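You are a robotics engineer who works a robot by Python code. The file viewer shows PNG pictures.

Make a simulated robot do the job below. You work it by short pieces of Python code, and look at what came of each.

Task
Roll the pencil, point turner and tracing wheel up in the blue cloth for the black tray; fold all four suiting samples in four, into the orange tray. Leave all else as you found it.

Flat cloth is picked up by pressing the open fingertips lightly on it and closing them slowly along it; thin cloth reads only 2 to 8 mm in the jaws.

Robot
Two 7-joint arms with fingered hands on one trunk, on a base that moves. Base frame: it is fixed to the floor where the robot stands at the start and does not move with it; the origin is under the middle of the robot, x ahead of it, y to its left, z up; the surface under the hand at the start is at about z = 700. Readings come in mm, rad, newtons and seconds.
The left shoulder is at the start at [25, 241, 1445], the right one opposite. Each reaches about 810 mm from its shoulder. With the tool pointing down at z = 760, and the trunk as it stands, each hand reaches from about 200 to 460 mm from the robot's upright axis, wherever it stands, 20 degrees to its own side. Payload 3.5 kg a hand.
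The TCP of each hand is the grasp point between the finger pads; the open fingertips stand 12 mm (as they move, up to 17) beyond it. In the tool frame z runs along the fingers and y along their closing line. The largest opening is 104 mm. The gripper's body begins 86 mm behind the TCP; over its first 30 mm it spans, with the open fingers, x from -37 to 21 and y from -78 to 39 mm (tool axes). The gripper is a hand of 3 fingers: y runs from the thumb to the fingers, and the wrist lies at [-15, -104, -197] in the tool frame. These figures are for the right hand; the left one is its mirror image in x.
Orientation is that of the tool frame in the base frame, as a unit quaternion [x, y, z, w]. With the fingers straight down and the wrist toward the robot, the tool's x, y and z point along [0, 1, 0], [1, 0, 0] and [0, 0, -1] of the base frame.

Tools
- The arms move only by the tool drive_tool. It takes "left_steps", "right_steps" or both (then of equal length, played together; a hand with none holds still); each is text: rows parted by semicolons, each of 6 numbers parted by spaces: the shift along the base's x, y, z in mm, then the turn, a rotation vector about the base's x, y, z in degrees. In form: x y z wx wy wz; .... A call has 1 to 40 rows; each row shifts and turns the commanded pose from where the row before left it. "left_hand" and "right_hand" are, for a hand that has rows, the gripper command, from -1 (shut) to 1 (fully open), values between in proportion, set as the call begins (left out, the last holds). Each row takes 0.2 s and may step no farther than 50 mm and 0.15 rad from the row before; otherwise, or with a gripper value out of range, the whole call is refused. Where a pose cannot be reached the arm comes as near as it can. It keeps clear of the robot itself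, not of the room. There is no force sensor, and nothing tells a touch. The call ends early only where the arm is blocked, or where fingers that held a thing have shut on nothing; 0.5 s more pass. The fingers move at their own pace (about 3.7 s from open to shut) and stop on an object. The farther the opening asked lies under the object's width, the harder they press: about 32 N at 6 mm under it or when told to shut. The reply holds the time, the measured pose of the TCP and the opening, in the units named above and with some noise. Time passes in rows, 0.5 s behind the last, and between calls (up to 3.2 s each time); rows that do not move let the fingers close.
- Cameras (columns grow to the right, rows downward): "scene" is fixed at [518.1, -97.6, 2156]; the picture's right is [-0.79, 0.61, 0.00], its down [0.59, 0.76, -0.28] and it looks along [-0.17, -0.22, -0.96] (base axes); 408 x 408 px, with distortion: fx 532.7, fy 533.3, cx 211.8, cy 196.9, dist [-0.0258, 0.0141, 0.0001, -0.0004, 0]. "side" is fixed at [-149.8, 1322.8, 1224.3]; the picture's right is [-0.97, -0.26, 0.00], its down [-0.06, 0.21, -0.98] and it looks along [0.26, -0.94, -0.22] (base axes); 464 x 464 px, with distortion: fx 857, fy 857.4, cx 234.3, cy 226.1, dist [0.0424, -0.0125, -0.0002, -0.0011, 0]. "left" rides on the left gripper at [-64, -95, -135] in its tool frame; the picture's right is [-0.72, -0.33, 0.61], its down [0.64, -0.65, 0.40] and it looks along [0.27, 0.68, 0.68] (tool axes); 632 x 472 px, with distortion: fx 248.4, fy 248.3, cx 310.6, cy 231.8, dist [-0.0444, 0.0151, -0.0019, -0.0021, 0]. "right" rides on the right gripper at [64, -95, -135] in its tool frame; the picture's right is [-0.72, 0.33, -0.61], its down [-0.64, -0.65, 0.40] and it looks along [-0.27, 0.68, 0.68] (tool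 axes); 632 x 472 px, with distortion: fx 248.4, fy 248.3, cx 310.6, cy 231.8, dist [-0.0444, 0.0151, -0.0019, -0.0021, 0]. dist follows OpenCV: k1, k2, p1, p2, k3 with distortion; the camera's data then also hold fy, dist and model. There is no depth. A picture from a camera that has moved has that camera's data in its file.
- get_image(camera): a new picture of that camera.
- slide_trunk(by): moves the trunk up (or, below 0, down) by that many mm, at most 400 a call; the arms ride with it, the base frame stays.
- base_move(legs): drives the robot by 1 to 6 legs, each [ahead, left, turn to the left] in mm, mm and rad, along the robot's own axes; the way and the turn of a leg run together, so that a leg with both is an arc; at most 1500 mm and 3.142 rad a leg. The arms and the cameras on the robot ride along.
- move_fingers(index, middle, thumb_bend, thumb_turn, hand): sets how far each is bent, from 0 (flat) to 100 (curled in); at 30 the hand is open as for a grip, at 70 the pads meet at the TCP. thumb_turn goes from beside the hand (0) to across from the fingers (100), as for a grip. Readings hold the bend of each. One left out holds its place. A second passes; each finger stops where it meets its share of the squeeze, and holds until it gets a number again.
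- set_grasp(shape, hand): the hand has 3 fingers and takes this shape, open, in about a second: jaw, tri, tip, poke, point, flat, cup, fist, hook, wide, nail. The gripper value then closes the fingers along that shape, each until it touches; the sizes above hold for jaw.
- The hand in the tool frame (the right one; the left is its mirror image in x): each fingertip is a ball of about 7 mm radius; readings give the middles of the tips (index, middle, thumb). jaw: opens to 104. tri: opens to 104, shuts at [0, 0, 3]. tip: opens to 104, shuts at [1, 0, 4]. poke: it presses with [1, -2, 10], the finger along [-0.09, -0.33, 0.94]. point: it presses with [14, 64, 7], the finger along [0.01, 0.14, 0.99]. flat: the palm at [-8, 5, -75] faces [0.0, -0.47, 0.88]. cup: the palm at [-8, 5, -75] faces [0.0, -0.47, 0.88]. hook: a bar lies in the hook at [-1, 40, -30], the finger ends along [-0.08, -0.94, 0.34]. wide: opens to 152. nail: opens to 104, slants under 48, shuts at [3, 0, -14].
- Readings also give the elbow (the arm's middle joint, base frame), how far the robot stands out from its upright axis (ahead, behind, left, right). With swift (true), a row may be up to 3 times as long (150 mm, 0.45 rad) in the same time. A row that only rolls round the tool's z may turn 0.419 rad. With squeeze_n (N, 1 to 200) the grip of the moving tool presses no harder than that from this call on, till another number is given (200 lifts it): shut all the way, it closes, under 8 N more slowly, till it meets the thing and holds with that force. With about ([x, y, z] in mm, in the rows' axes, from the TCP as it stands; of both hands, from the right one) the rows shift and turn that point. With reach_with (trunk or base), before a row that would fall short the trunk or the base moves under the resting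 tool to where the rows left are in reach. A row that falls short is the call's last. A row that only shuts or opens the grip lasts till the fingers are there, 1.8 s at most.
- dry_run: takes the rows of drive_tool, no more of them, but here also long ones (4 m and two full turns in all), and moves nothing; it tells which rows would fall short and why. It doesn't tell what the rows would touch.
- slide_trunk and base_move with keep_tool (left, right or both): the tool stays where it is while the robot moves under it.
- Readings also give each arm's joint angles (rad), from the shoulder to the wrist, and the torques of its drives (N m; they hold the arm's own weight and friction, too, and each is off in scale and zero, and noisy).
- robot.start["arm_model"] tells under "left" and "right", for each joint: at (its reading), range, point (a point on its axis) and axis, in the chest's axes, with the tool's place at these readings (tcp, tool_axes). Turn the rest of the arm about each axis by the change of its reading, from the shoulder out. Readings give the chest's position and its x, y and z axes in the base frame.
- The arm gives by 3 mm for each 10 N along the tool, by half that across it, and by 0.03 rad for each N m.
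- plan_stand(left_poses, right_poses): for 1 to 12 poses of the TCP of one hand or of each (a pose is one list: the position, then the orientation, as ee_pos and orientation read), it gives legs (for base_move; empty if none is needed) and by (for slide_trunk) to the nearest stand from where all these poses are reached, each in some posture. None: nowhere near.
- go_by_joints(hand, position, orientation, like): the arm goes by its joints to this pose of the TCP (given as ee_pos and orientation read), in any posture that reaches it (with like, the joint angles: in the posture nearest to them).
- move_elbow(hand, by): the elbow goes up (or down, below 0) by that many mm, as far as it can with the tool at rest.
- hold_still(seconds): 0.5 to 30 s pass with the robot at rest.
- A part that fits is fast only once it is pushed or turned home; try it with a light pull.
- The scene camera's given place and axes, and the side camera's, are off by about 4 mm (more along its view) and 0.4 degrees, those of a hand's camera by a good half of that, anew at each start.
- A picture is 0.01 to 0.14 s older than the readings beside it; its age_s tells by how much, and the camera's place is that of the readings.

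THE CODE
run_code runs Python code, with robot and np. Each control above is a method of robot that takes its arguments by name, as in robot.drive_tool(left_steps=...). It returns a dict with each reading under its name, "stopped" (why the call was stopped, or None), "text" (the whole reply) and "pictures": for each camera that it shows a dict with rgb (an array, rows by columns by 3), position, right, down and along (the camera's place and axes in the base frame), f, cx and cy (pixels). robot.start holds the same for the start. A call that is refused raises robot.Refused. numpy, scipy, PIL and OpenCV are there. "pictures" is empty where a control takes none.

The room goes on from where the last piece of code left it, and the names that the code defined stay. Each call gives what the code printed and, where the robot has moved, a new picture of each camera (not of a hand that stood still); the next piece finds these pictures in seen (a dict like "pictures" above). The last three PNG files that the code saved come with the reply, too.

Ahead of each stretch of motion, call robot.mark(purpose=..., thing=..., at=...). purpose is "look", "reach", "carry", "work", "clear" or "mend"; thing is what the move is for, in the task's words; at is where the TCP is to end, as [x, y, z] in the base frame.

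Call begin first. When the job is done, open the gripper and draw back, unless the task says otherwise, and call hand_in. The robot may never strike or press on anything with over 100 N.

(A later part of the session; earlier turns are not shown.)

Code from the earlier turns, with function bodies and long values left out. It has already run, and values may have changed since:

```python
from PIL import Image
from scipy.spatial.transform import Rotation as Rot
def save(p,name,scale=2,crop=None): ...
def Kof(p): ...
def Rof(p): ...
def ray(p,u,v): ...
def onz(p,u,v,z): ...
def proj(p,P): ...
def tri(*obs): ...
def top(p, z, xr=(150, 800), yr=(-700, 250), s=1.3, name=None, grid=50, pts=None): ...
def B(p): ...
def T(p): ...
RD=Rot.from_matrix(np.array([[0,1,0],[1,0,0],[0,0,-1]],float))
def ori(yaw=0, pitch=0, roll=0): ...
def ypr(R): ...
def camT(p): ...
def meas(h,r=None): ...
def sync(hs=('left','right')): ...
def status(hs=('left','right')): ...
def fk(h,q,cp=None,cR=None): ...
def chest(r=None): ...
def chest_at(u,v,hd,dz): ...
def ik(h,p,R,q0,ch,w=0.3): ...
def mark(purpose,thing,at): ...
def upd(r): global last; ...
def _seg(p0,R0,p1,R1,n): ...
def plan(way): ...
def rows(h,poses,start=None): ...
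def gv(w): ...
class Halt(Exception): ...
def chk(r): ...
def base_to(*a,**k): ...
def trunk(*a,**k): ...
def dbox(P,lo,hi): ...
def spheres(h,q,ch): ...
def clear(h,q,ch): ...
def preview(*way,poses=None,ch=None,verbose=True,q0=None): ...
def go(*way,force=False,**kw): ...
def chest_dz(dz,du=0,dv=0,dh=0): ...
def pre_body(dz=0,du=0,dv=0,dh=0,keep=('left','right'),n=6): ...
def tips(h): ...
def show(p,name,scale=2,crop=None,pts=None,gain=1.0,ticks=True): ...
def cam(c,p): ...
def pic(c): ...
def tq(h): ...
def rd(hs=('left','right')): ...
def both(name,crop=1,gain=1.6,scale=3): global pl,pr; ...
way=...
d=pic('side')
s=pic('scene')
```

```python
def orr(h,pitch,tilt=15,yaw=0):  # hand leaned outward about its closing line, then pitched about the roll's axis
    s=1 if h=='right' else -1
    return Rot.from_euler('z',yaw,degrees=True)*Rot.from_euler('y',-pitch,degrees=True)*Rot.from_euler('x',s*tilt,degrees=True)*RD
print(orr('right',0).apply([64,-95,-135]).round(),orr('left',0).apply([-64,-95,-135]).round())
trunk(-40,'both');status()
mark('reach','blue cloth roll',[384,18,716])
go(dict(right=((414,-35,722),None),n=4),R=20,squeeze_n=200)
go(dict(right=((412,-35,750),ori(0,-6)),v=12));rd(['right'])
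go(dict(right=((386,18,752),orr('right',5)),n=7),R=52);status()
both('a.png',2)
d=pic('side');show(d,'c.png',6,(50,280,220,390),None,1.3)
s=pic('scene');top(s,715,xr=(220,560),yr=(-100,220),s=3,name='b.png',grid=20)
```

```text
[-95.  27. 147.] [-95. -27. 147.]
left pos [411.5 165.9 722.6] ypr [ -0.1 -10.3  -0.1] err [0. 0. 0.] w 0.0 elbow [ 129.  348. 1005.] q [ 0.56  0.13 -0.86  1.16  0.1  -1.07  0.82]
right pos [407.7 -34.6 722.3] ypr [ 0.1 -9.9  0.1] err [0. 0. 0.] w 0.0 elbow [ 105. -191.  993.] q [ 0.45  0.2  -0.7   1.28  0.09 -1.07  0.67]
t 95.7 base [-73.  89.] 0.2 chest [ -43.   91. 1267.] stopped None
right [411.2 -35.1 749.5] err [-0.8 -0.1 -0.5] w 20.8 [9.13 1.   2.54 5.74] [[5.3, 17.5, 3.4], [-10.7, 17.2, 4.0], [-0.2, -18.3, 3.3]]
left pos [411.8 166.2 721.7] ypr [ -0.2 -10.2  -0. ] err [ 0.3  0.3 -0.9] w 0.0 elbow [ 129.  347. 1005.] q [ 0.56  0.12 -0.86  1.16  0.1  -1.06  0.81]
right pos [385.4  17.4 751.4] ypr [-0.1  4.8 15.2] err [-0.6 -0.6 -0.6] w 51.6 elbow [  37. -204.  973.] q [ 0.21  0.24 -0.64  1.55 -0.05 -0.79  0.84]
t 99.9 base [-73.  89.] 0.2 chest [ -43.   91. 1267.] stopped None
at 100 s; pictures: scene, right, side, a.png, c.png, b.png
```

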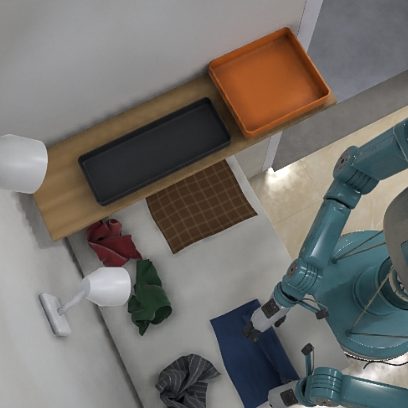

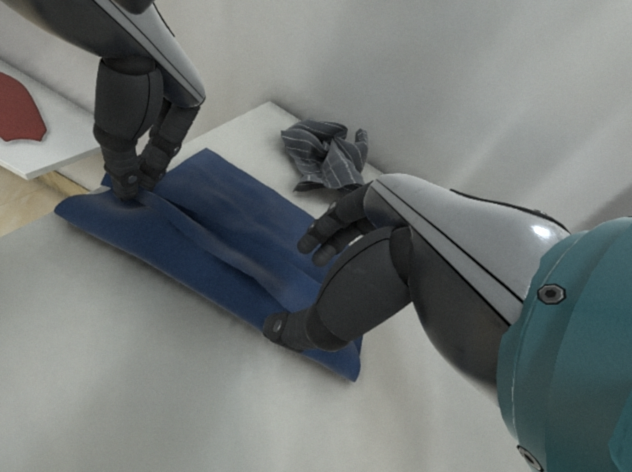

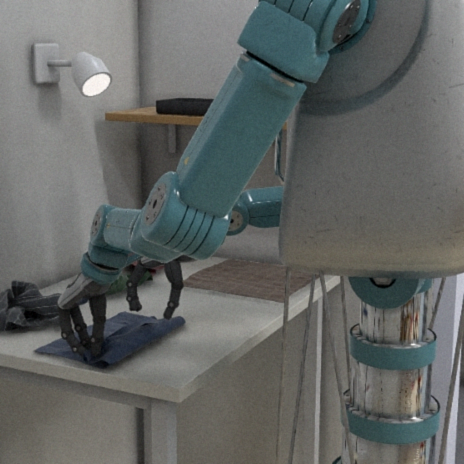

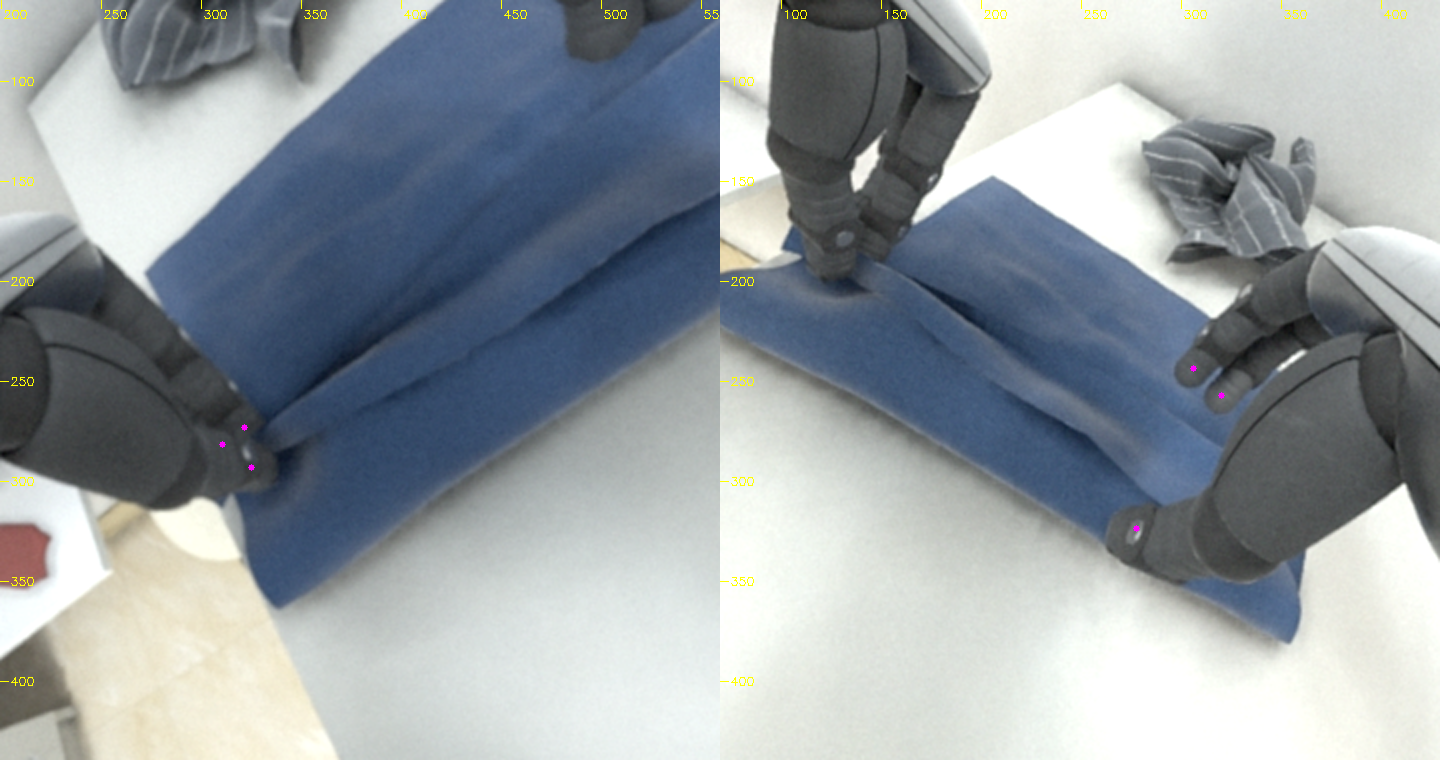

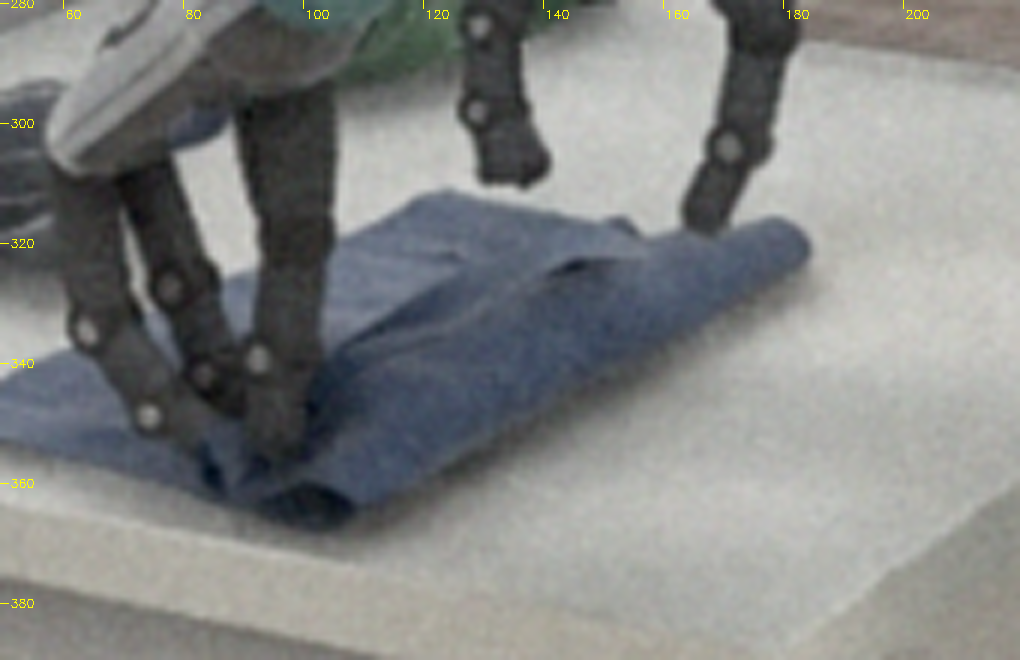

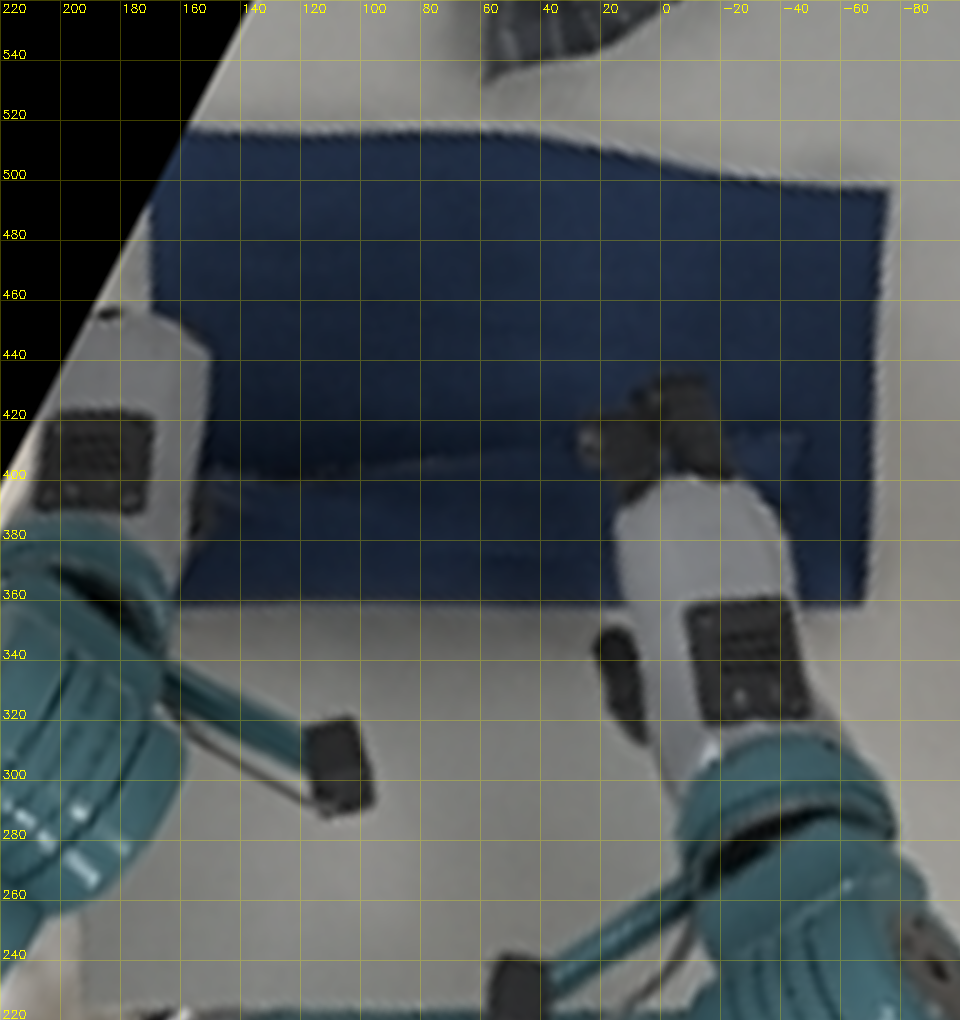

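```python
go(dict(right=((390,18,735),orr('right',3)),n=3),dict(right=((390,18,716),None),v=7),R=62);rd(['right'])
go(dict(right=((382,18,716),None),n=8),dict(right=(None,None),n=3),R=0,squeeze_n=10);rd(['right'])
both('a.png',2)
d=pic('side');show(d,'c.png',6,(50,280,220,390),None,1.3)
s=pic('scene');top(s,715,xr=(220,560),yr=(-100,220),s=3,name='b.png',grid=20)
```

```text
right [389.3  17.7 715.1] err [-0.7 -0.3 -0.9] w 59.9 [ 7.65 -0.26  1.89  6.19] [[6.1, 37.6, 4.6], [-10.7, 37.6, 3.9], [-0.3, -39.2, 3.4]]
right [381.7  17.4 716.8] err [-0.3 -0.6  0.8] w 24.8 [5.02 0.54 1.06 4.79] [[5.2, 20.5, 4.0], [-11.0, 23.5, 3.2], [1.4, -17.3, 2.9]]
at 104 s; pictures: scene, right, side, a.png, c.png, b.png
```

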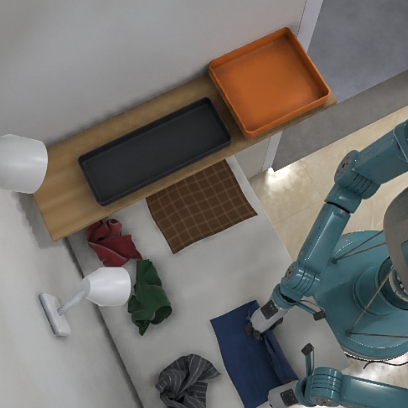

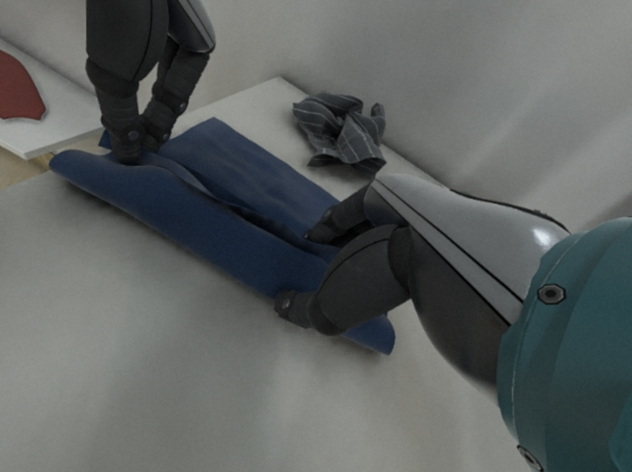

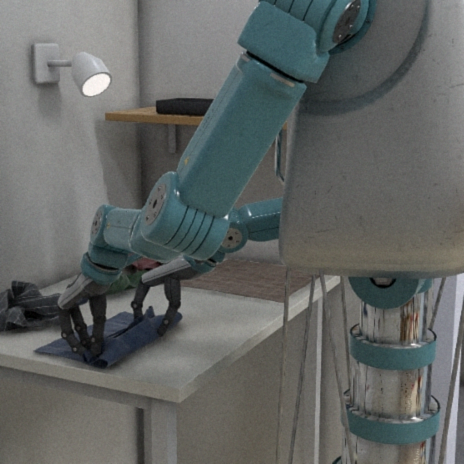

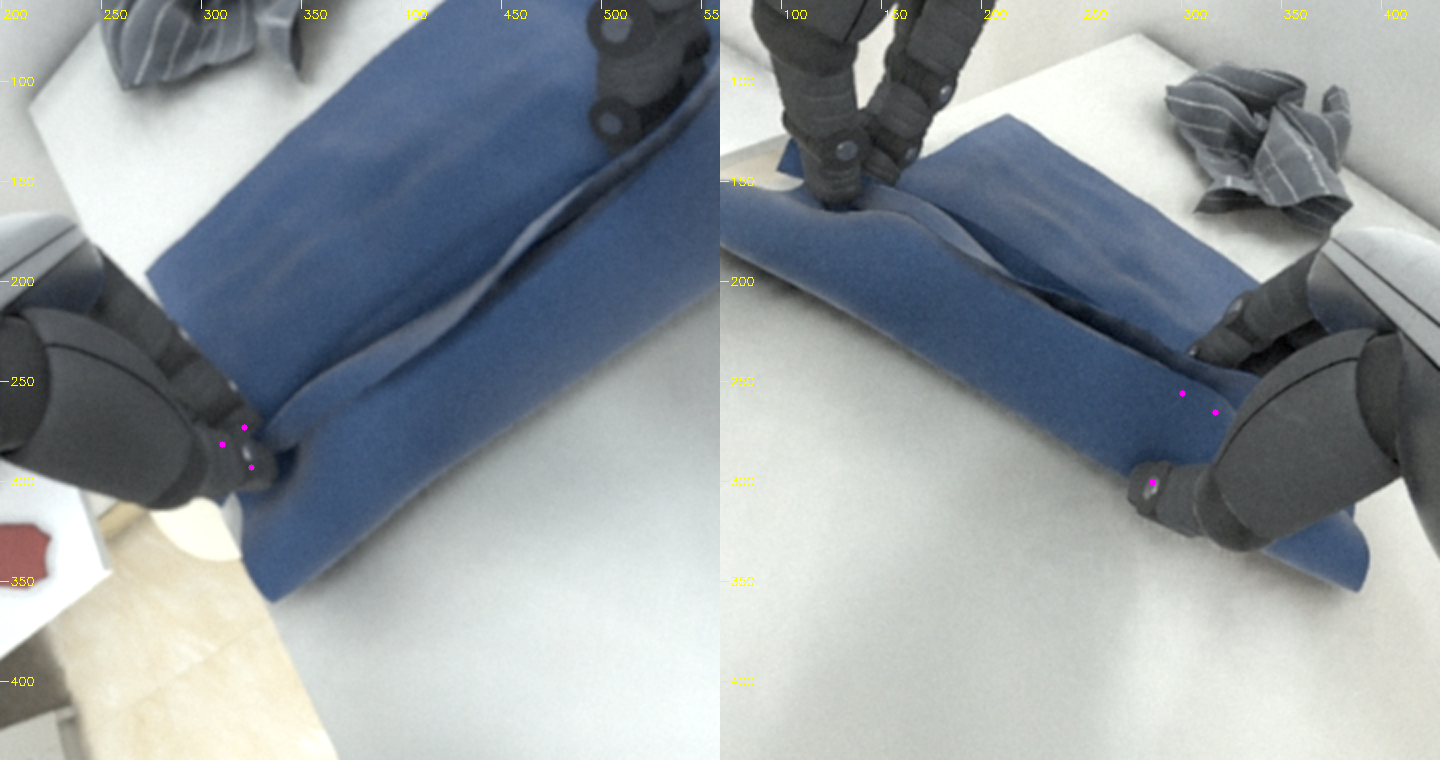

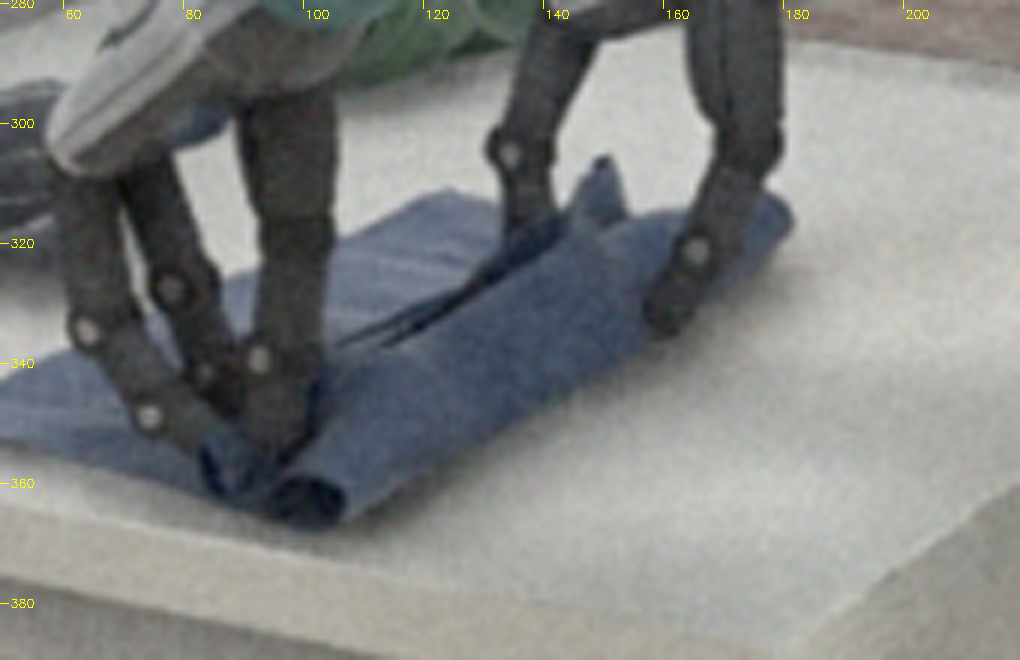

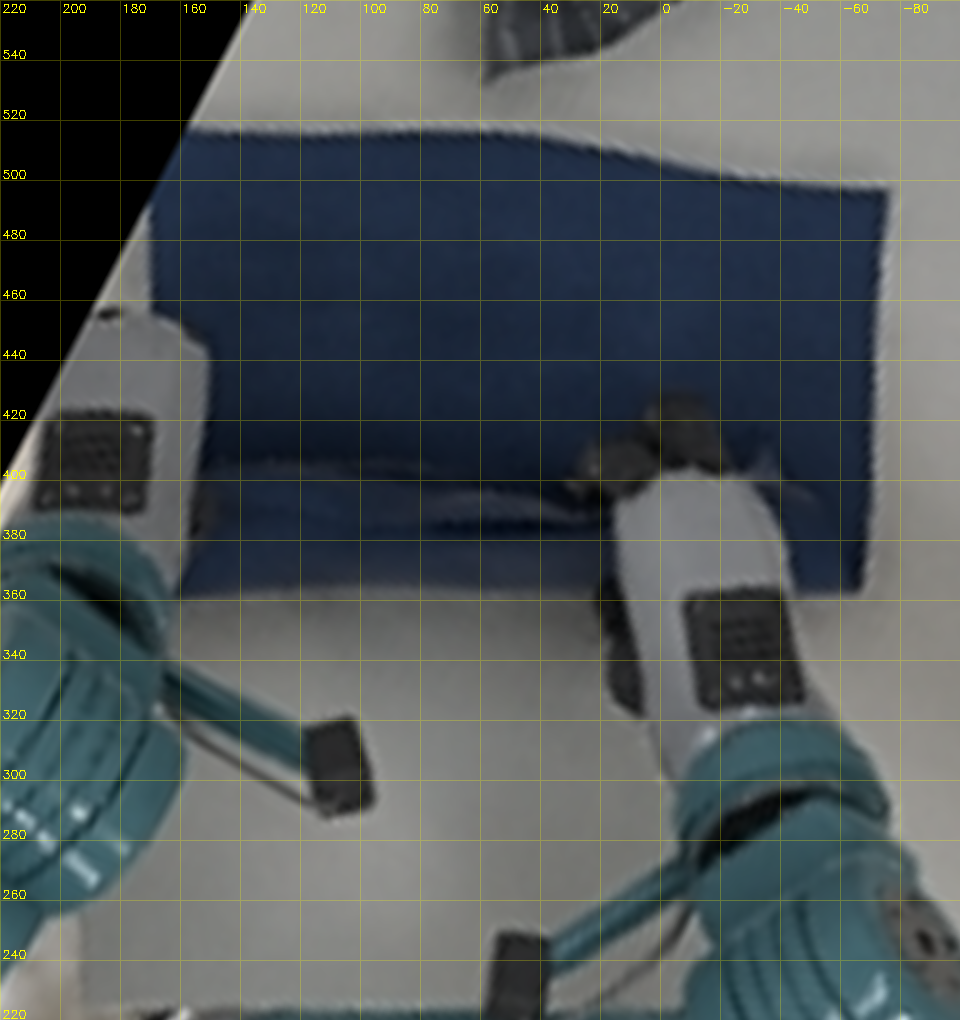

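```python
mark('reach','blue cloth roll',[384,120,716])
go(dict(left=((418,166,722),None),n=4),L=20,squeeze_n=200)
go(dict(left=((416,166,750),ori(0,-6)),v=12))
go(dict(left=((390,122,750),orr('left',3)),n=7),L=62)
both('a.png',2)
s=pic('scene');top(s,715,xr=(220,560),yr=(-100,220),s=3,name='b.png',grid=20)
d=pic('side');show(d,'c.png',6,(50,280,220,390),None,1.3);rd()
```

```text
left [389.7 122.3 749.2] err [-0.3  0.3 -0.8] w 61.3 [ 7.46 -2.22  1.71  4.91] [[-5.8, 37.4, 3.6], [11.0, 37.8, 3.0], [-0.1, -38.7, 3.3]]
right [382.3  17.9 717. ] err [ 0.3 -0.1  1. ] w 24.6 [4.58 0.84 1.17 4.64] [[5.2, 20.5, 4.0], [-11.0, 23.5, 3.2], [0.0, -17.2, 2.9]]
at 108 s; pictures: scene, left, side, a.png, b.png, c.png
```

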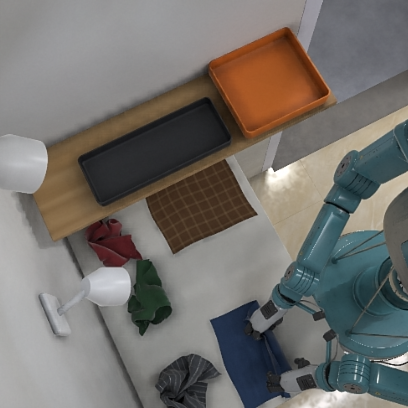

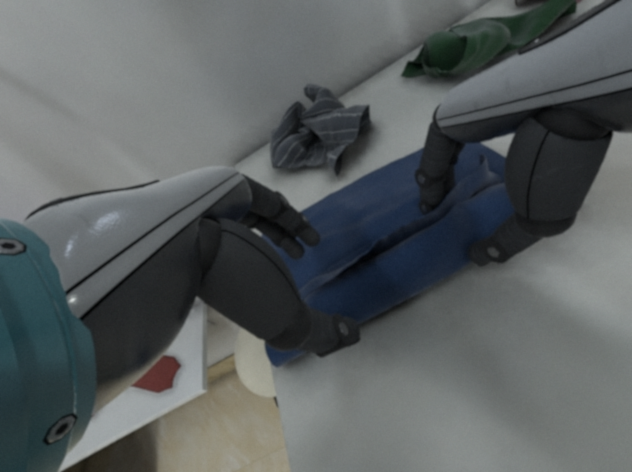

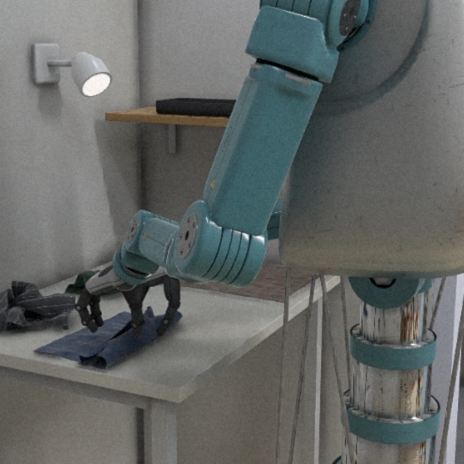

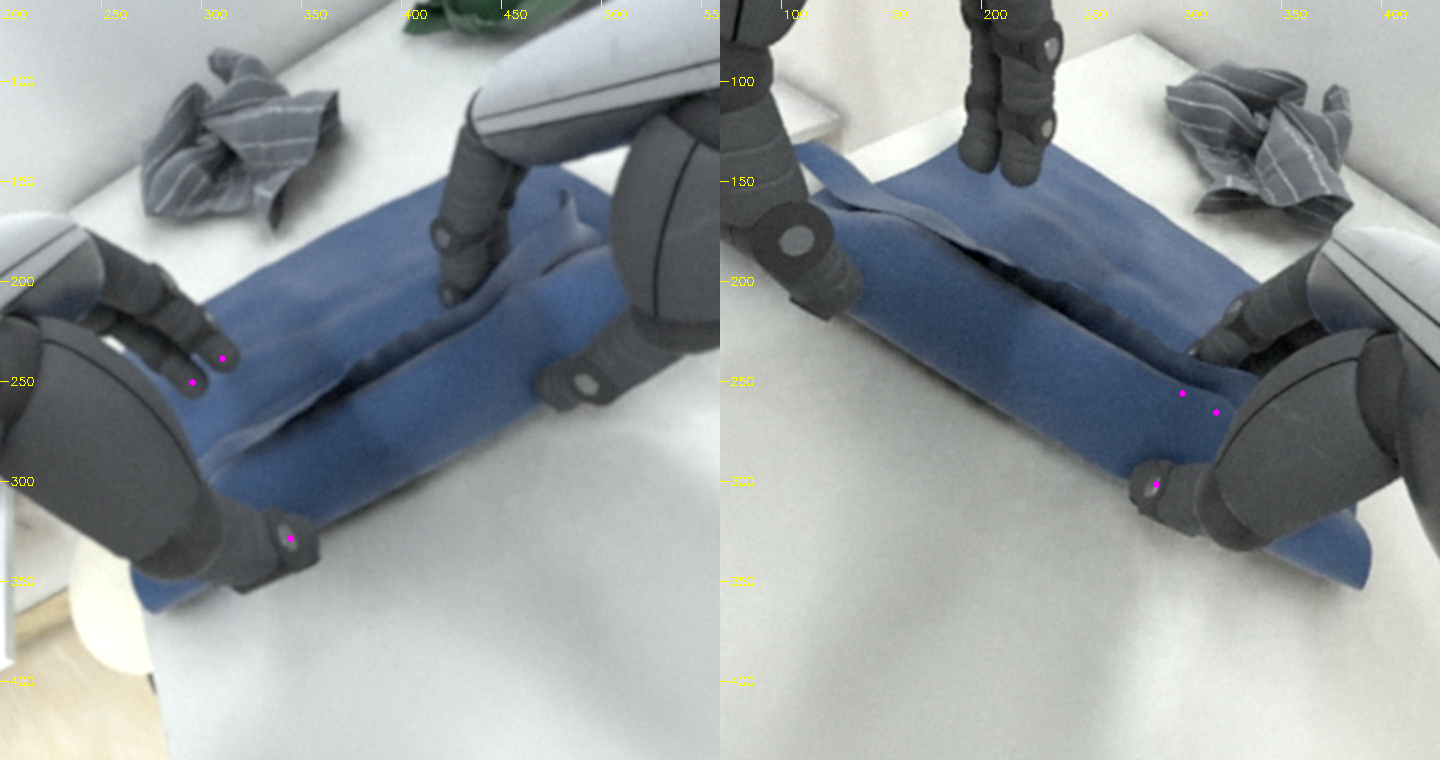

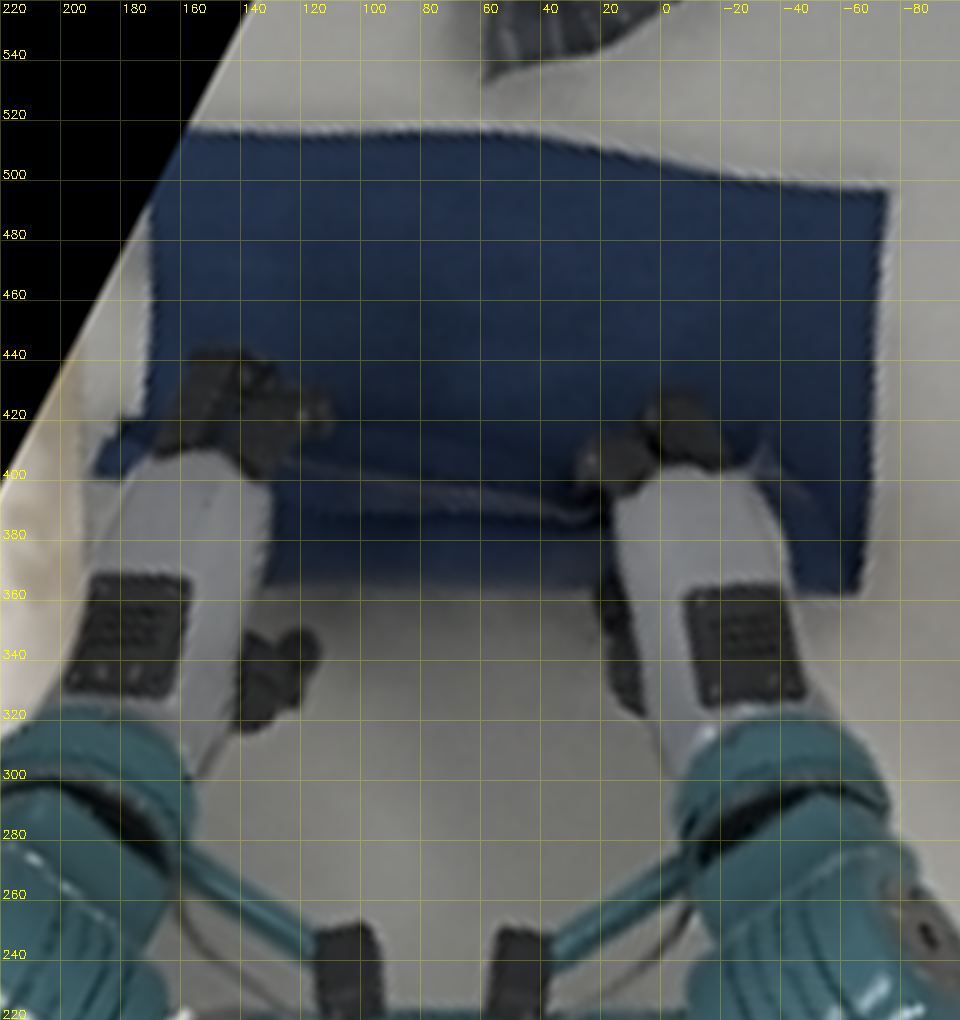

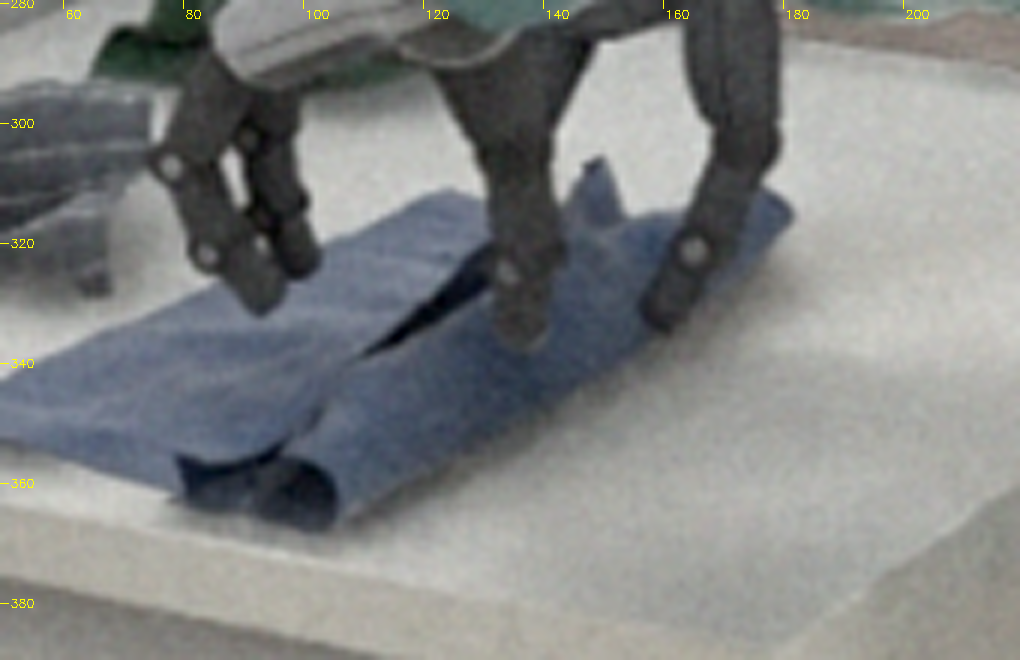

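```python
go(dict(left=((393,122,716),None),v=9))
go(dict(left=((384,122,716),None),n=8),dict(left=(None,None),n=3),L=0,squeeze_n=10);rd(['left'])
mark('work','blue cloth roll',[340,18,728])
way=[dict(right=((372,18,724),orr('right',-8)),left=((374,122,724),orr('left',-8)),w=0.07),dict(right=((335,18,729),orr('right',-47)),left=((337,122,729),orr('left',-47)),w=0.08)]
preview(*way);go(*way,dry=True)
```

```text
left [386.2 121.2 721.1] err [ 2.2 -0.8  5.1] w 26.7 [ 2.34 -1.15 -0.44  1.94] [[-5.9, 16.2, 4.0], [11.0, 21.4, 3.9], [-0.5, -20.8, 2.0]]
left 12 rows; clearance (48, 'table', 14, 11) ik err 0.0 end elbow [ 169.  304. 1034.] q [ 0.71 -0.03 -0.7   0.76  0.64 -1.34  0.61] ext 560
right 12 rows; clearance (48, 'table', 14, 11) ik err 0.0 end elbow [ 156. -151. 1021.] q [ 0.64  0.06 -0.62  0.89  0.63 -1.4   0.57] ext 548
12 rows every row is in reach
left fingertips at the last pose, as now bent (base frame): [[362.0, 51.0, 716.0], [365.0, 67.0, 709.0], [338.0, 60.0, 743.0]]
right fingertips at the last pose, as now bent (base frame): [[345.0, -39.0, 713.0], [342.0, -56.0, 706.0], [321.0, -41.0, 738.0]]
at 113 s; pictures: scene, right, left, side
```

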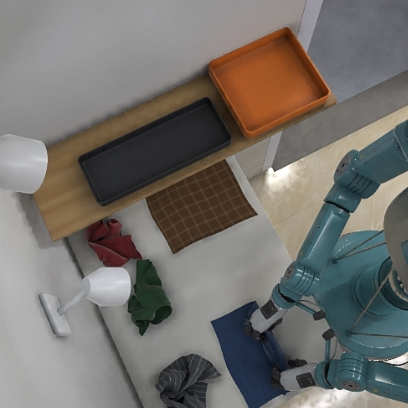

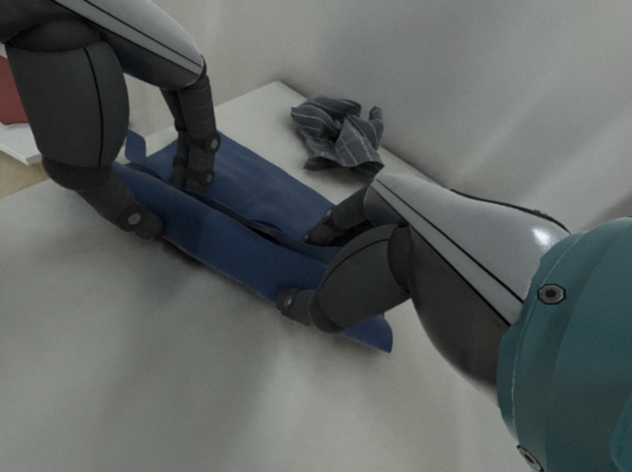

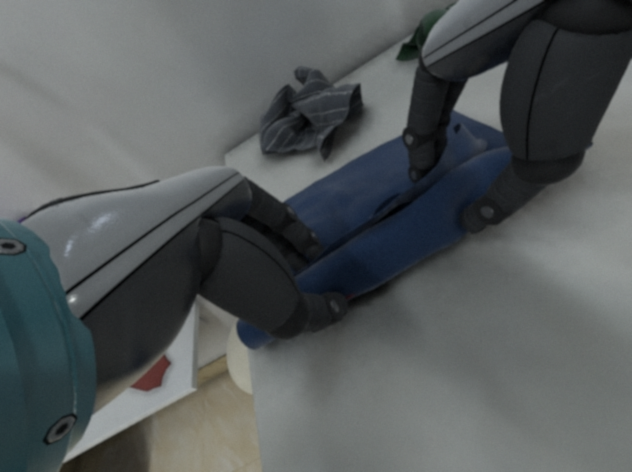

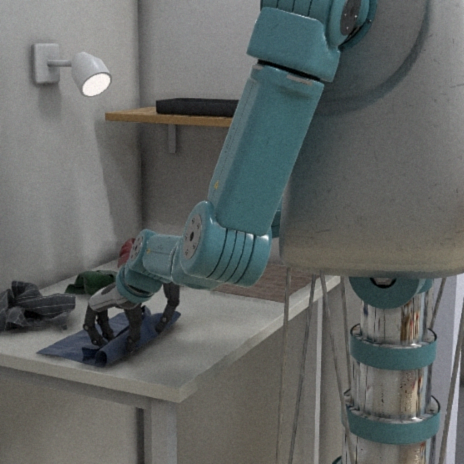

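```python
pl=pic('left');pr=pic('right')
show(pl,'a.png',4,(220,110,520,370),tips('left'),2.0);show(pr,'b.png',4,(90,110,400,370),tips('right'),2.0)
d=pic('side');show(d,'c.png',8,(60,290,200,380),tips('left'),1.6);print(tips('left').round(),tips('right').round())
```

```text
[[402. 115. 720.]
 [408. 131. 716.]
 [366. 120. 718.]] [[402.  25. 720.]
 [407.   7. 716.]
 [369.  18. 718.]]
at 113 s; pictures: a.png, b.png, c.png
```

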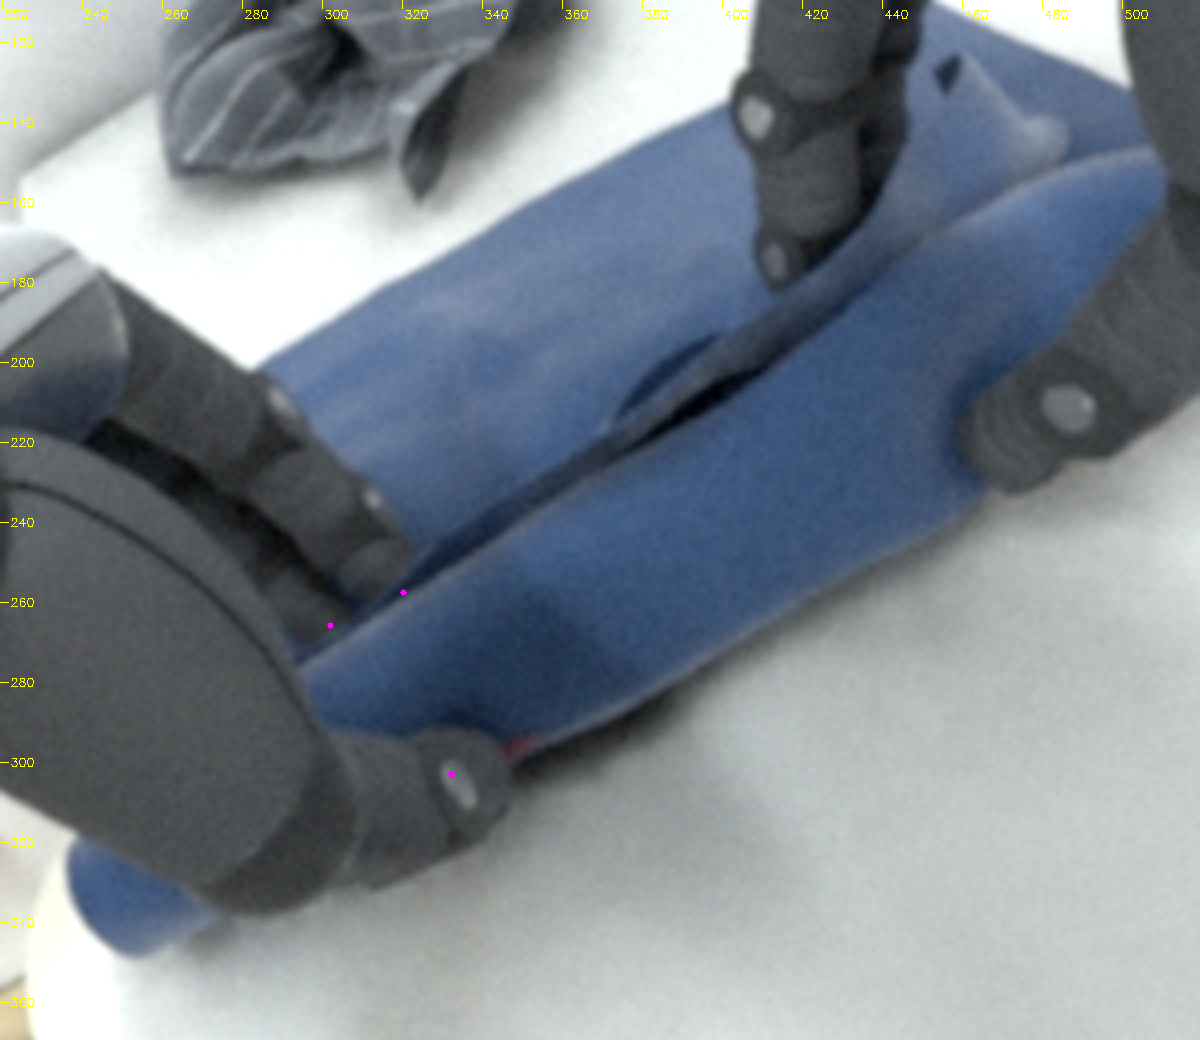

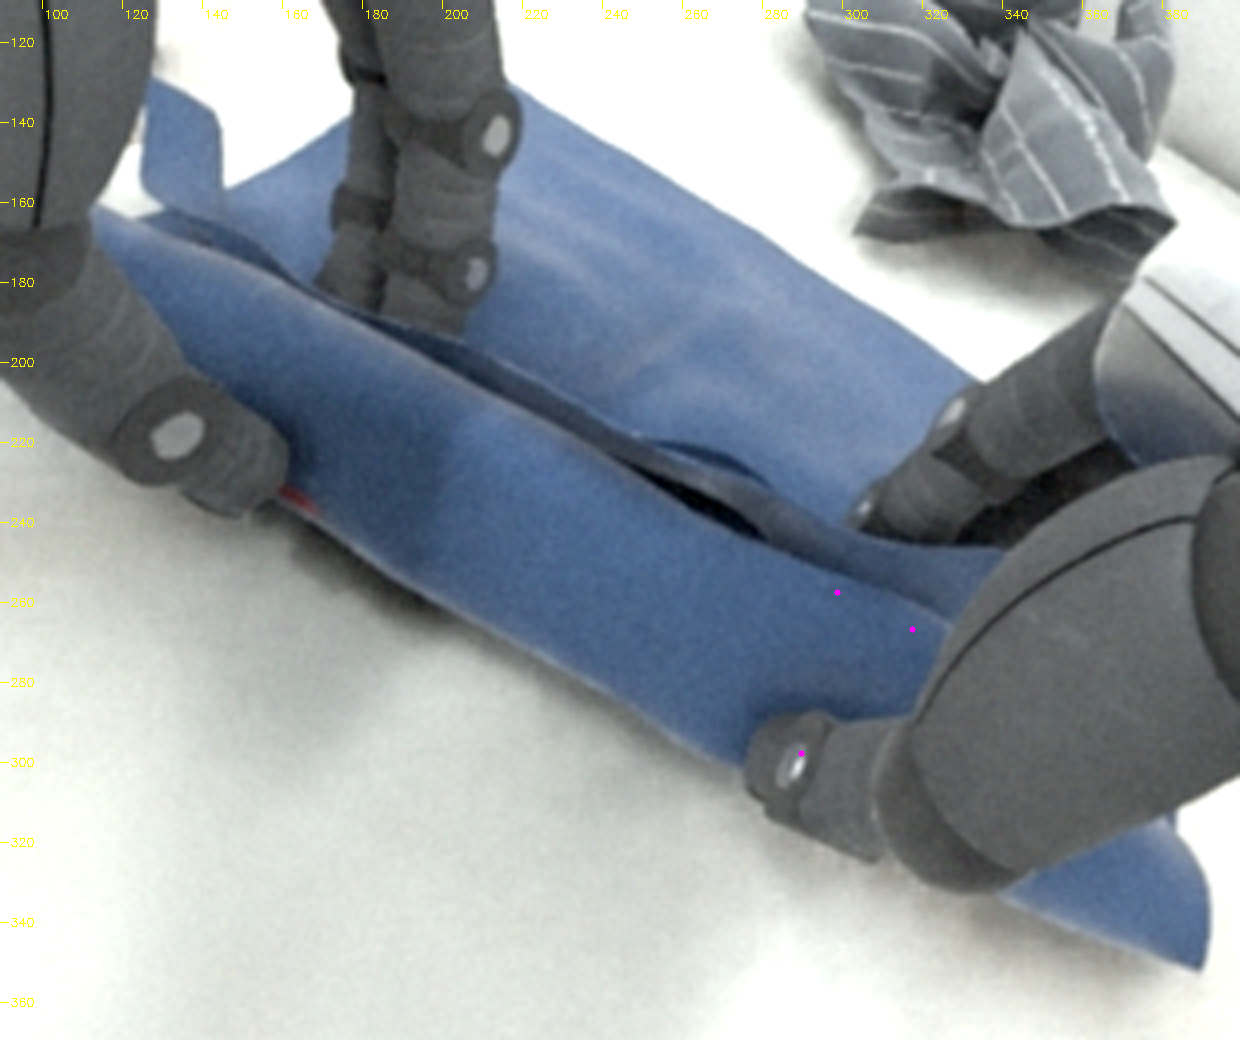

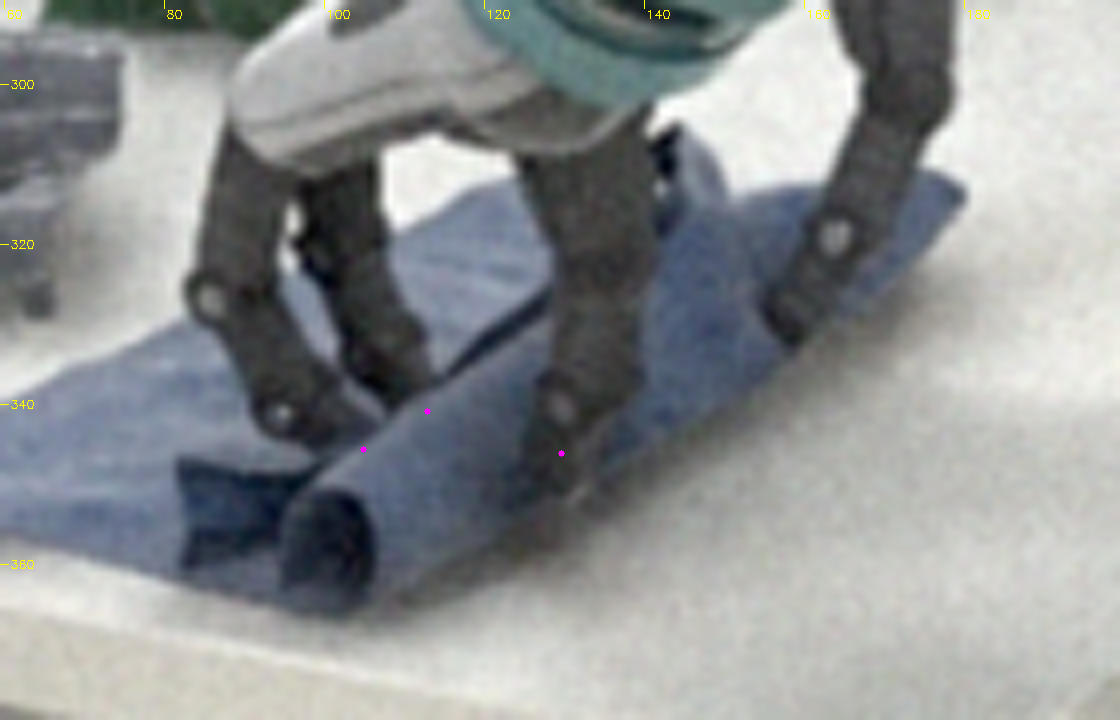

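```python
way=[dict(right=((380,18,722),orr('right',0)),left=((384,122,726),orr('left',0)),n=2),dict(right=((370,18,728),orr('right',-12)),left=((374,122,732),orr('left',-12)),w=0.07),dict(right=((335,18,734),orr('right',-47)),left=((339,122,737),orr('left',-47)),w=0.08)]
go(*way,L=0,R=0,squeeze_n=6);rd()
def look3(sd_crop=(60,280,220,390),z=715):
    both('a.png',2,2.0)
    s=pic('scene');top(s,z,xr=(220,560),yr=(-100,220),s=3,name='b.png',grid=20)
    d=pic('side');show(d,'c.png',7,sd_crop,None,1.6)
look3()
```

```text
!! t: 114.9
left_ee_pos: [374.6, 54.9, 733.8]
left_orientation: [0.718, 0.642, -0.248, -0.102]
left_width: 0.0
left_shape: jaw
left_bend: [70.0, 70.0, 70.0, 100.0]
left_fingertips: [[-5.0, 2.7, 2.8], [10.5, 5.4, 3.8], [-0.4, -9.9, 3.8]]
left_joint angles: [0.55, 0.113, -0.796, 1.185, 0.459, -1.197, 0.796]
left_joint torques: [9.37, -1.62, 1.79, 4.93, 0.0, 0.3, 0.04]
left_elbow: [190.0, 317.0, 1005.0]
right_ee_pos: [350.8, -46.2, 730.3]
right_orientation: [0.759, 0.591, -0.059, -0.267]
right_width: 13.2
right_shape: jaw
right_bend: [67.0, 64.0, 66.0, 100.0]
right_fingertips: [[5.9, 11.4, 4.0], [-1
left pos [358.5 121.6 733.8] ypr [  0.3 -27.7 -14.7] err [19.5 -0.4 -3.2] w 0.0 elbow [ 130.  346. 1005.] q [ 0.55  0.11 -0.8   1.18  0.46 -1.2   0.8 ]
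right pos [353.4  17.9 730.3] ypr [ -0.  -28.4  14.9] err [18.4 -0.1 -3.7] w 13.2 elbow [ 111. -183.  995.] q [ 0.47  0.17 -0.66  1.26  0.46 -1.24  0.68]
t 114.9 base [-73.  89.] 0.2 chest [ -43.   91. 1267.] stopped stopped in row 9 (left hand): the held thing left the tool; the commanded pose is now the measured one
Traceback (most recent call last):
  File "code42", line 3, in <module>
    go(*way,L=0,R=0,squeeze_n=6);rd()
    ~~^^^^^^^^^^^^^^^^^^^^^^^^^^
  File "code7", line 44, in go
    if r['stopped'] or 'fell short' in r['text'] or 'falls short' in r['text']: raise Halt(r['stopped'] or 'short')
                                                                                ^^^^^^^^^^^^^^^^^^^^^^^^^^^^^^^^^^^
Halt: stopped in row 9 (left hand): the held thing left the tool; the commanded pose is now the measured one
at 115 s; pictures: scene, right, left, side
```

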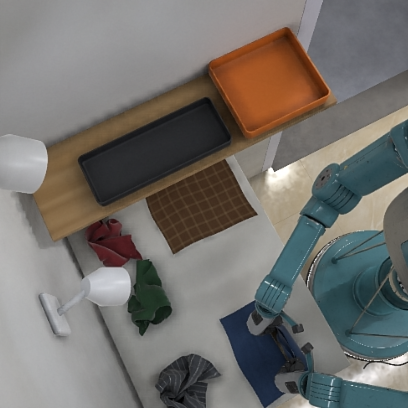

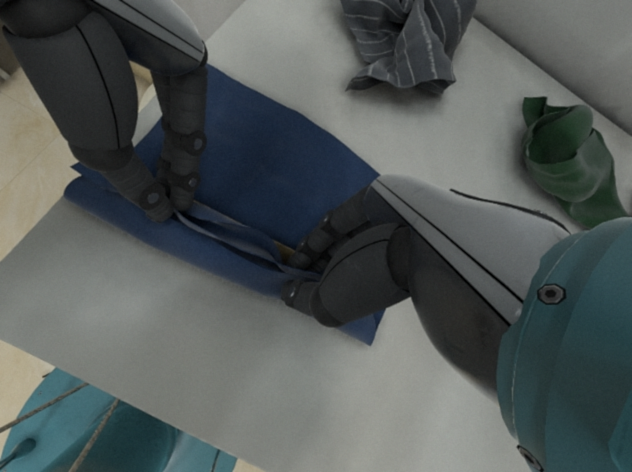

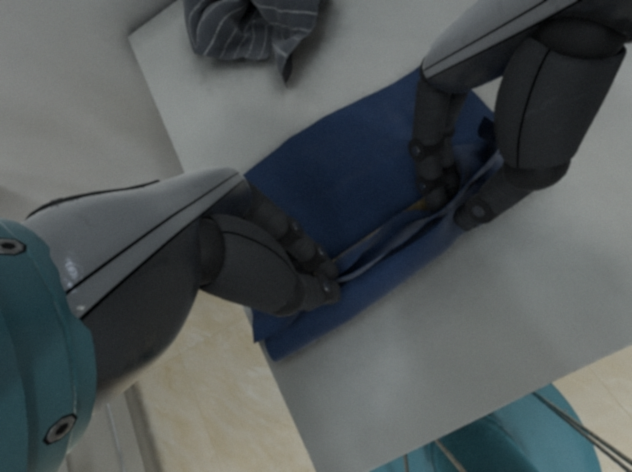

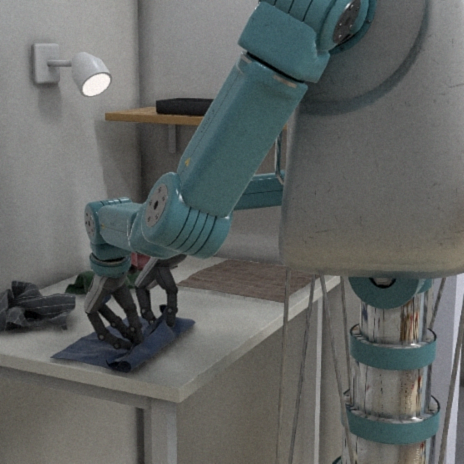

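```python
def look3(sd_crop=(60,280,220,390),z=715):
    both('a.png',2,2.0)
    s=pic('scene');top(s,z,xr=(220,560),yr=(-100,220),s=3,name='b.png',grid=20)
    d=pic('side');show(d,'c.png',7,sd_crop,None,1.6)
rd()
pl=pic('left');pr=pic('right')
Image.fromarray(np.vstack([show(pl,None,4,(230,110,530,370),tips('left'),2.0)[:700+340],])).save('a.png');show(pr,'b.png',4,(50,130,400,370),tips('right'),2.0)
d=pic('side');show(d,'c.png',8,(50,290,210,390),None,1.6);print(tips('left').round(),tips('right').round())
```

```text
left [358.5 121.6 733.8] err [0. 0. 0.] w 0.0 [ 9.37 -1.62  1.79  4.93] [[-5.0, 2.7, 2.8], [10.5, 5.4, 3.8], [-0.4, -9.9, 3.8]]
right [353.4  17.9 730.3] err [0. 0. 0.] w 13.2 [9.23 0.46 2.16 6.13] [[5.9, 11.4, 4.0], [-11.2, 15.8, 1.9], [-0.4, -7.8, 2.6]]
[[360. 116. 731.]
 [360. 131. 726.]
 [348. 120. 735.]] [[362.  25. 723.]
 [365.   8. 719.]
 [345.  18. 732.]]
at 116 s; pictures: a.png, b.png, c.png
```

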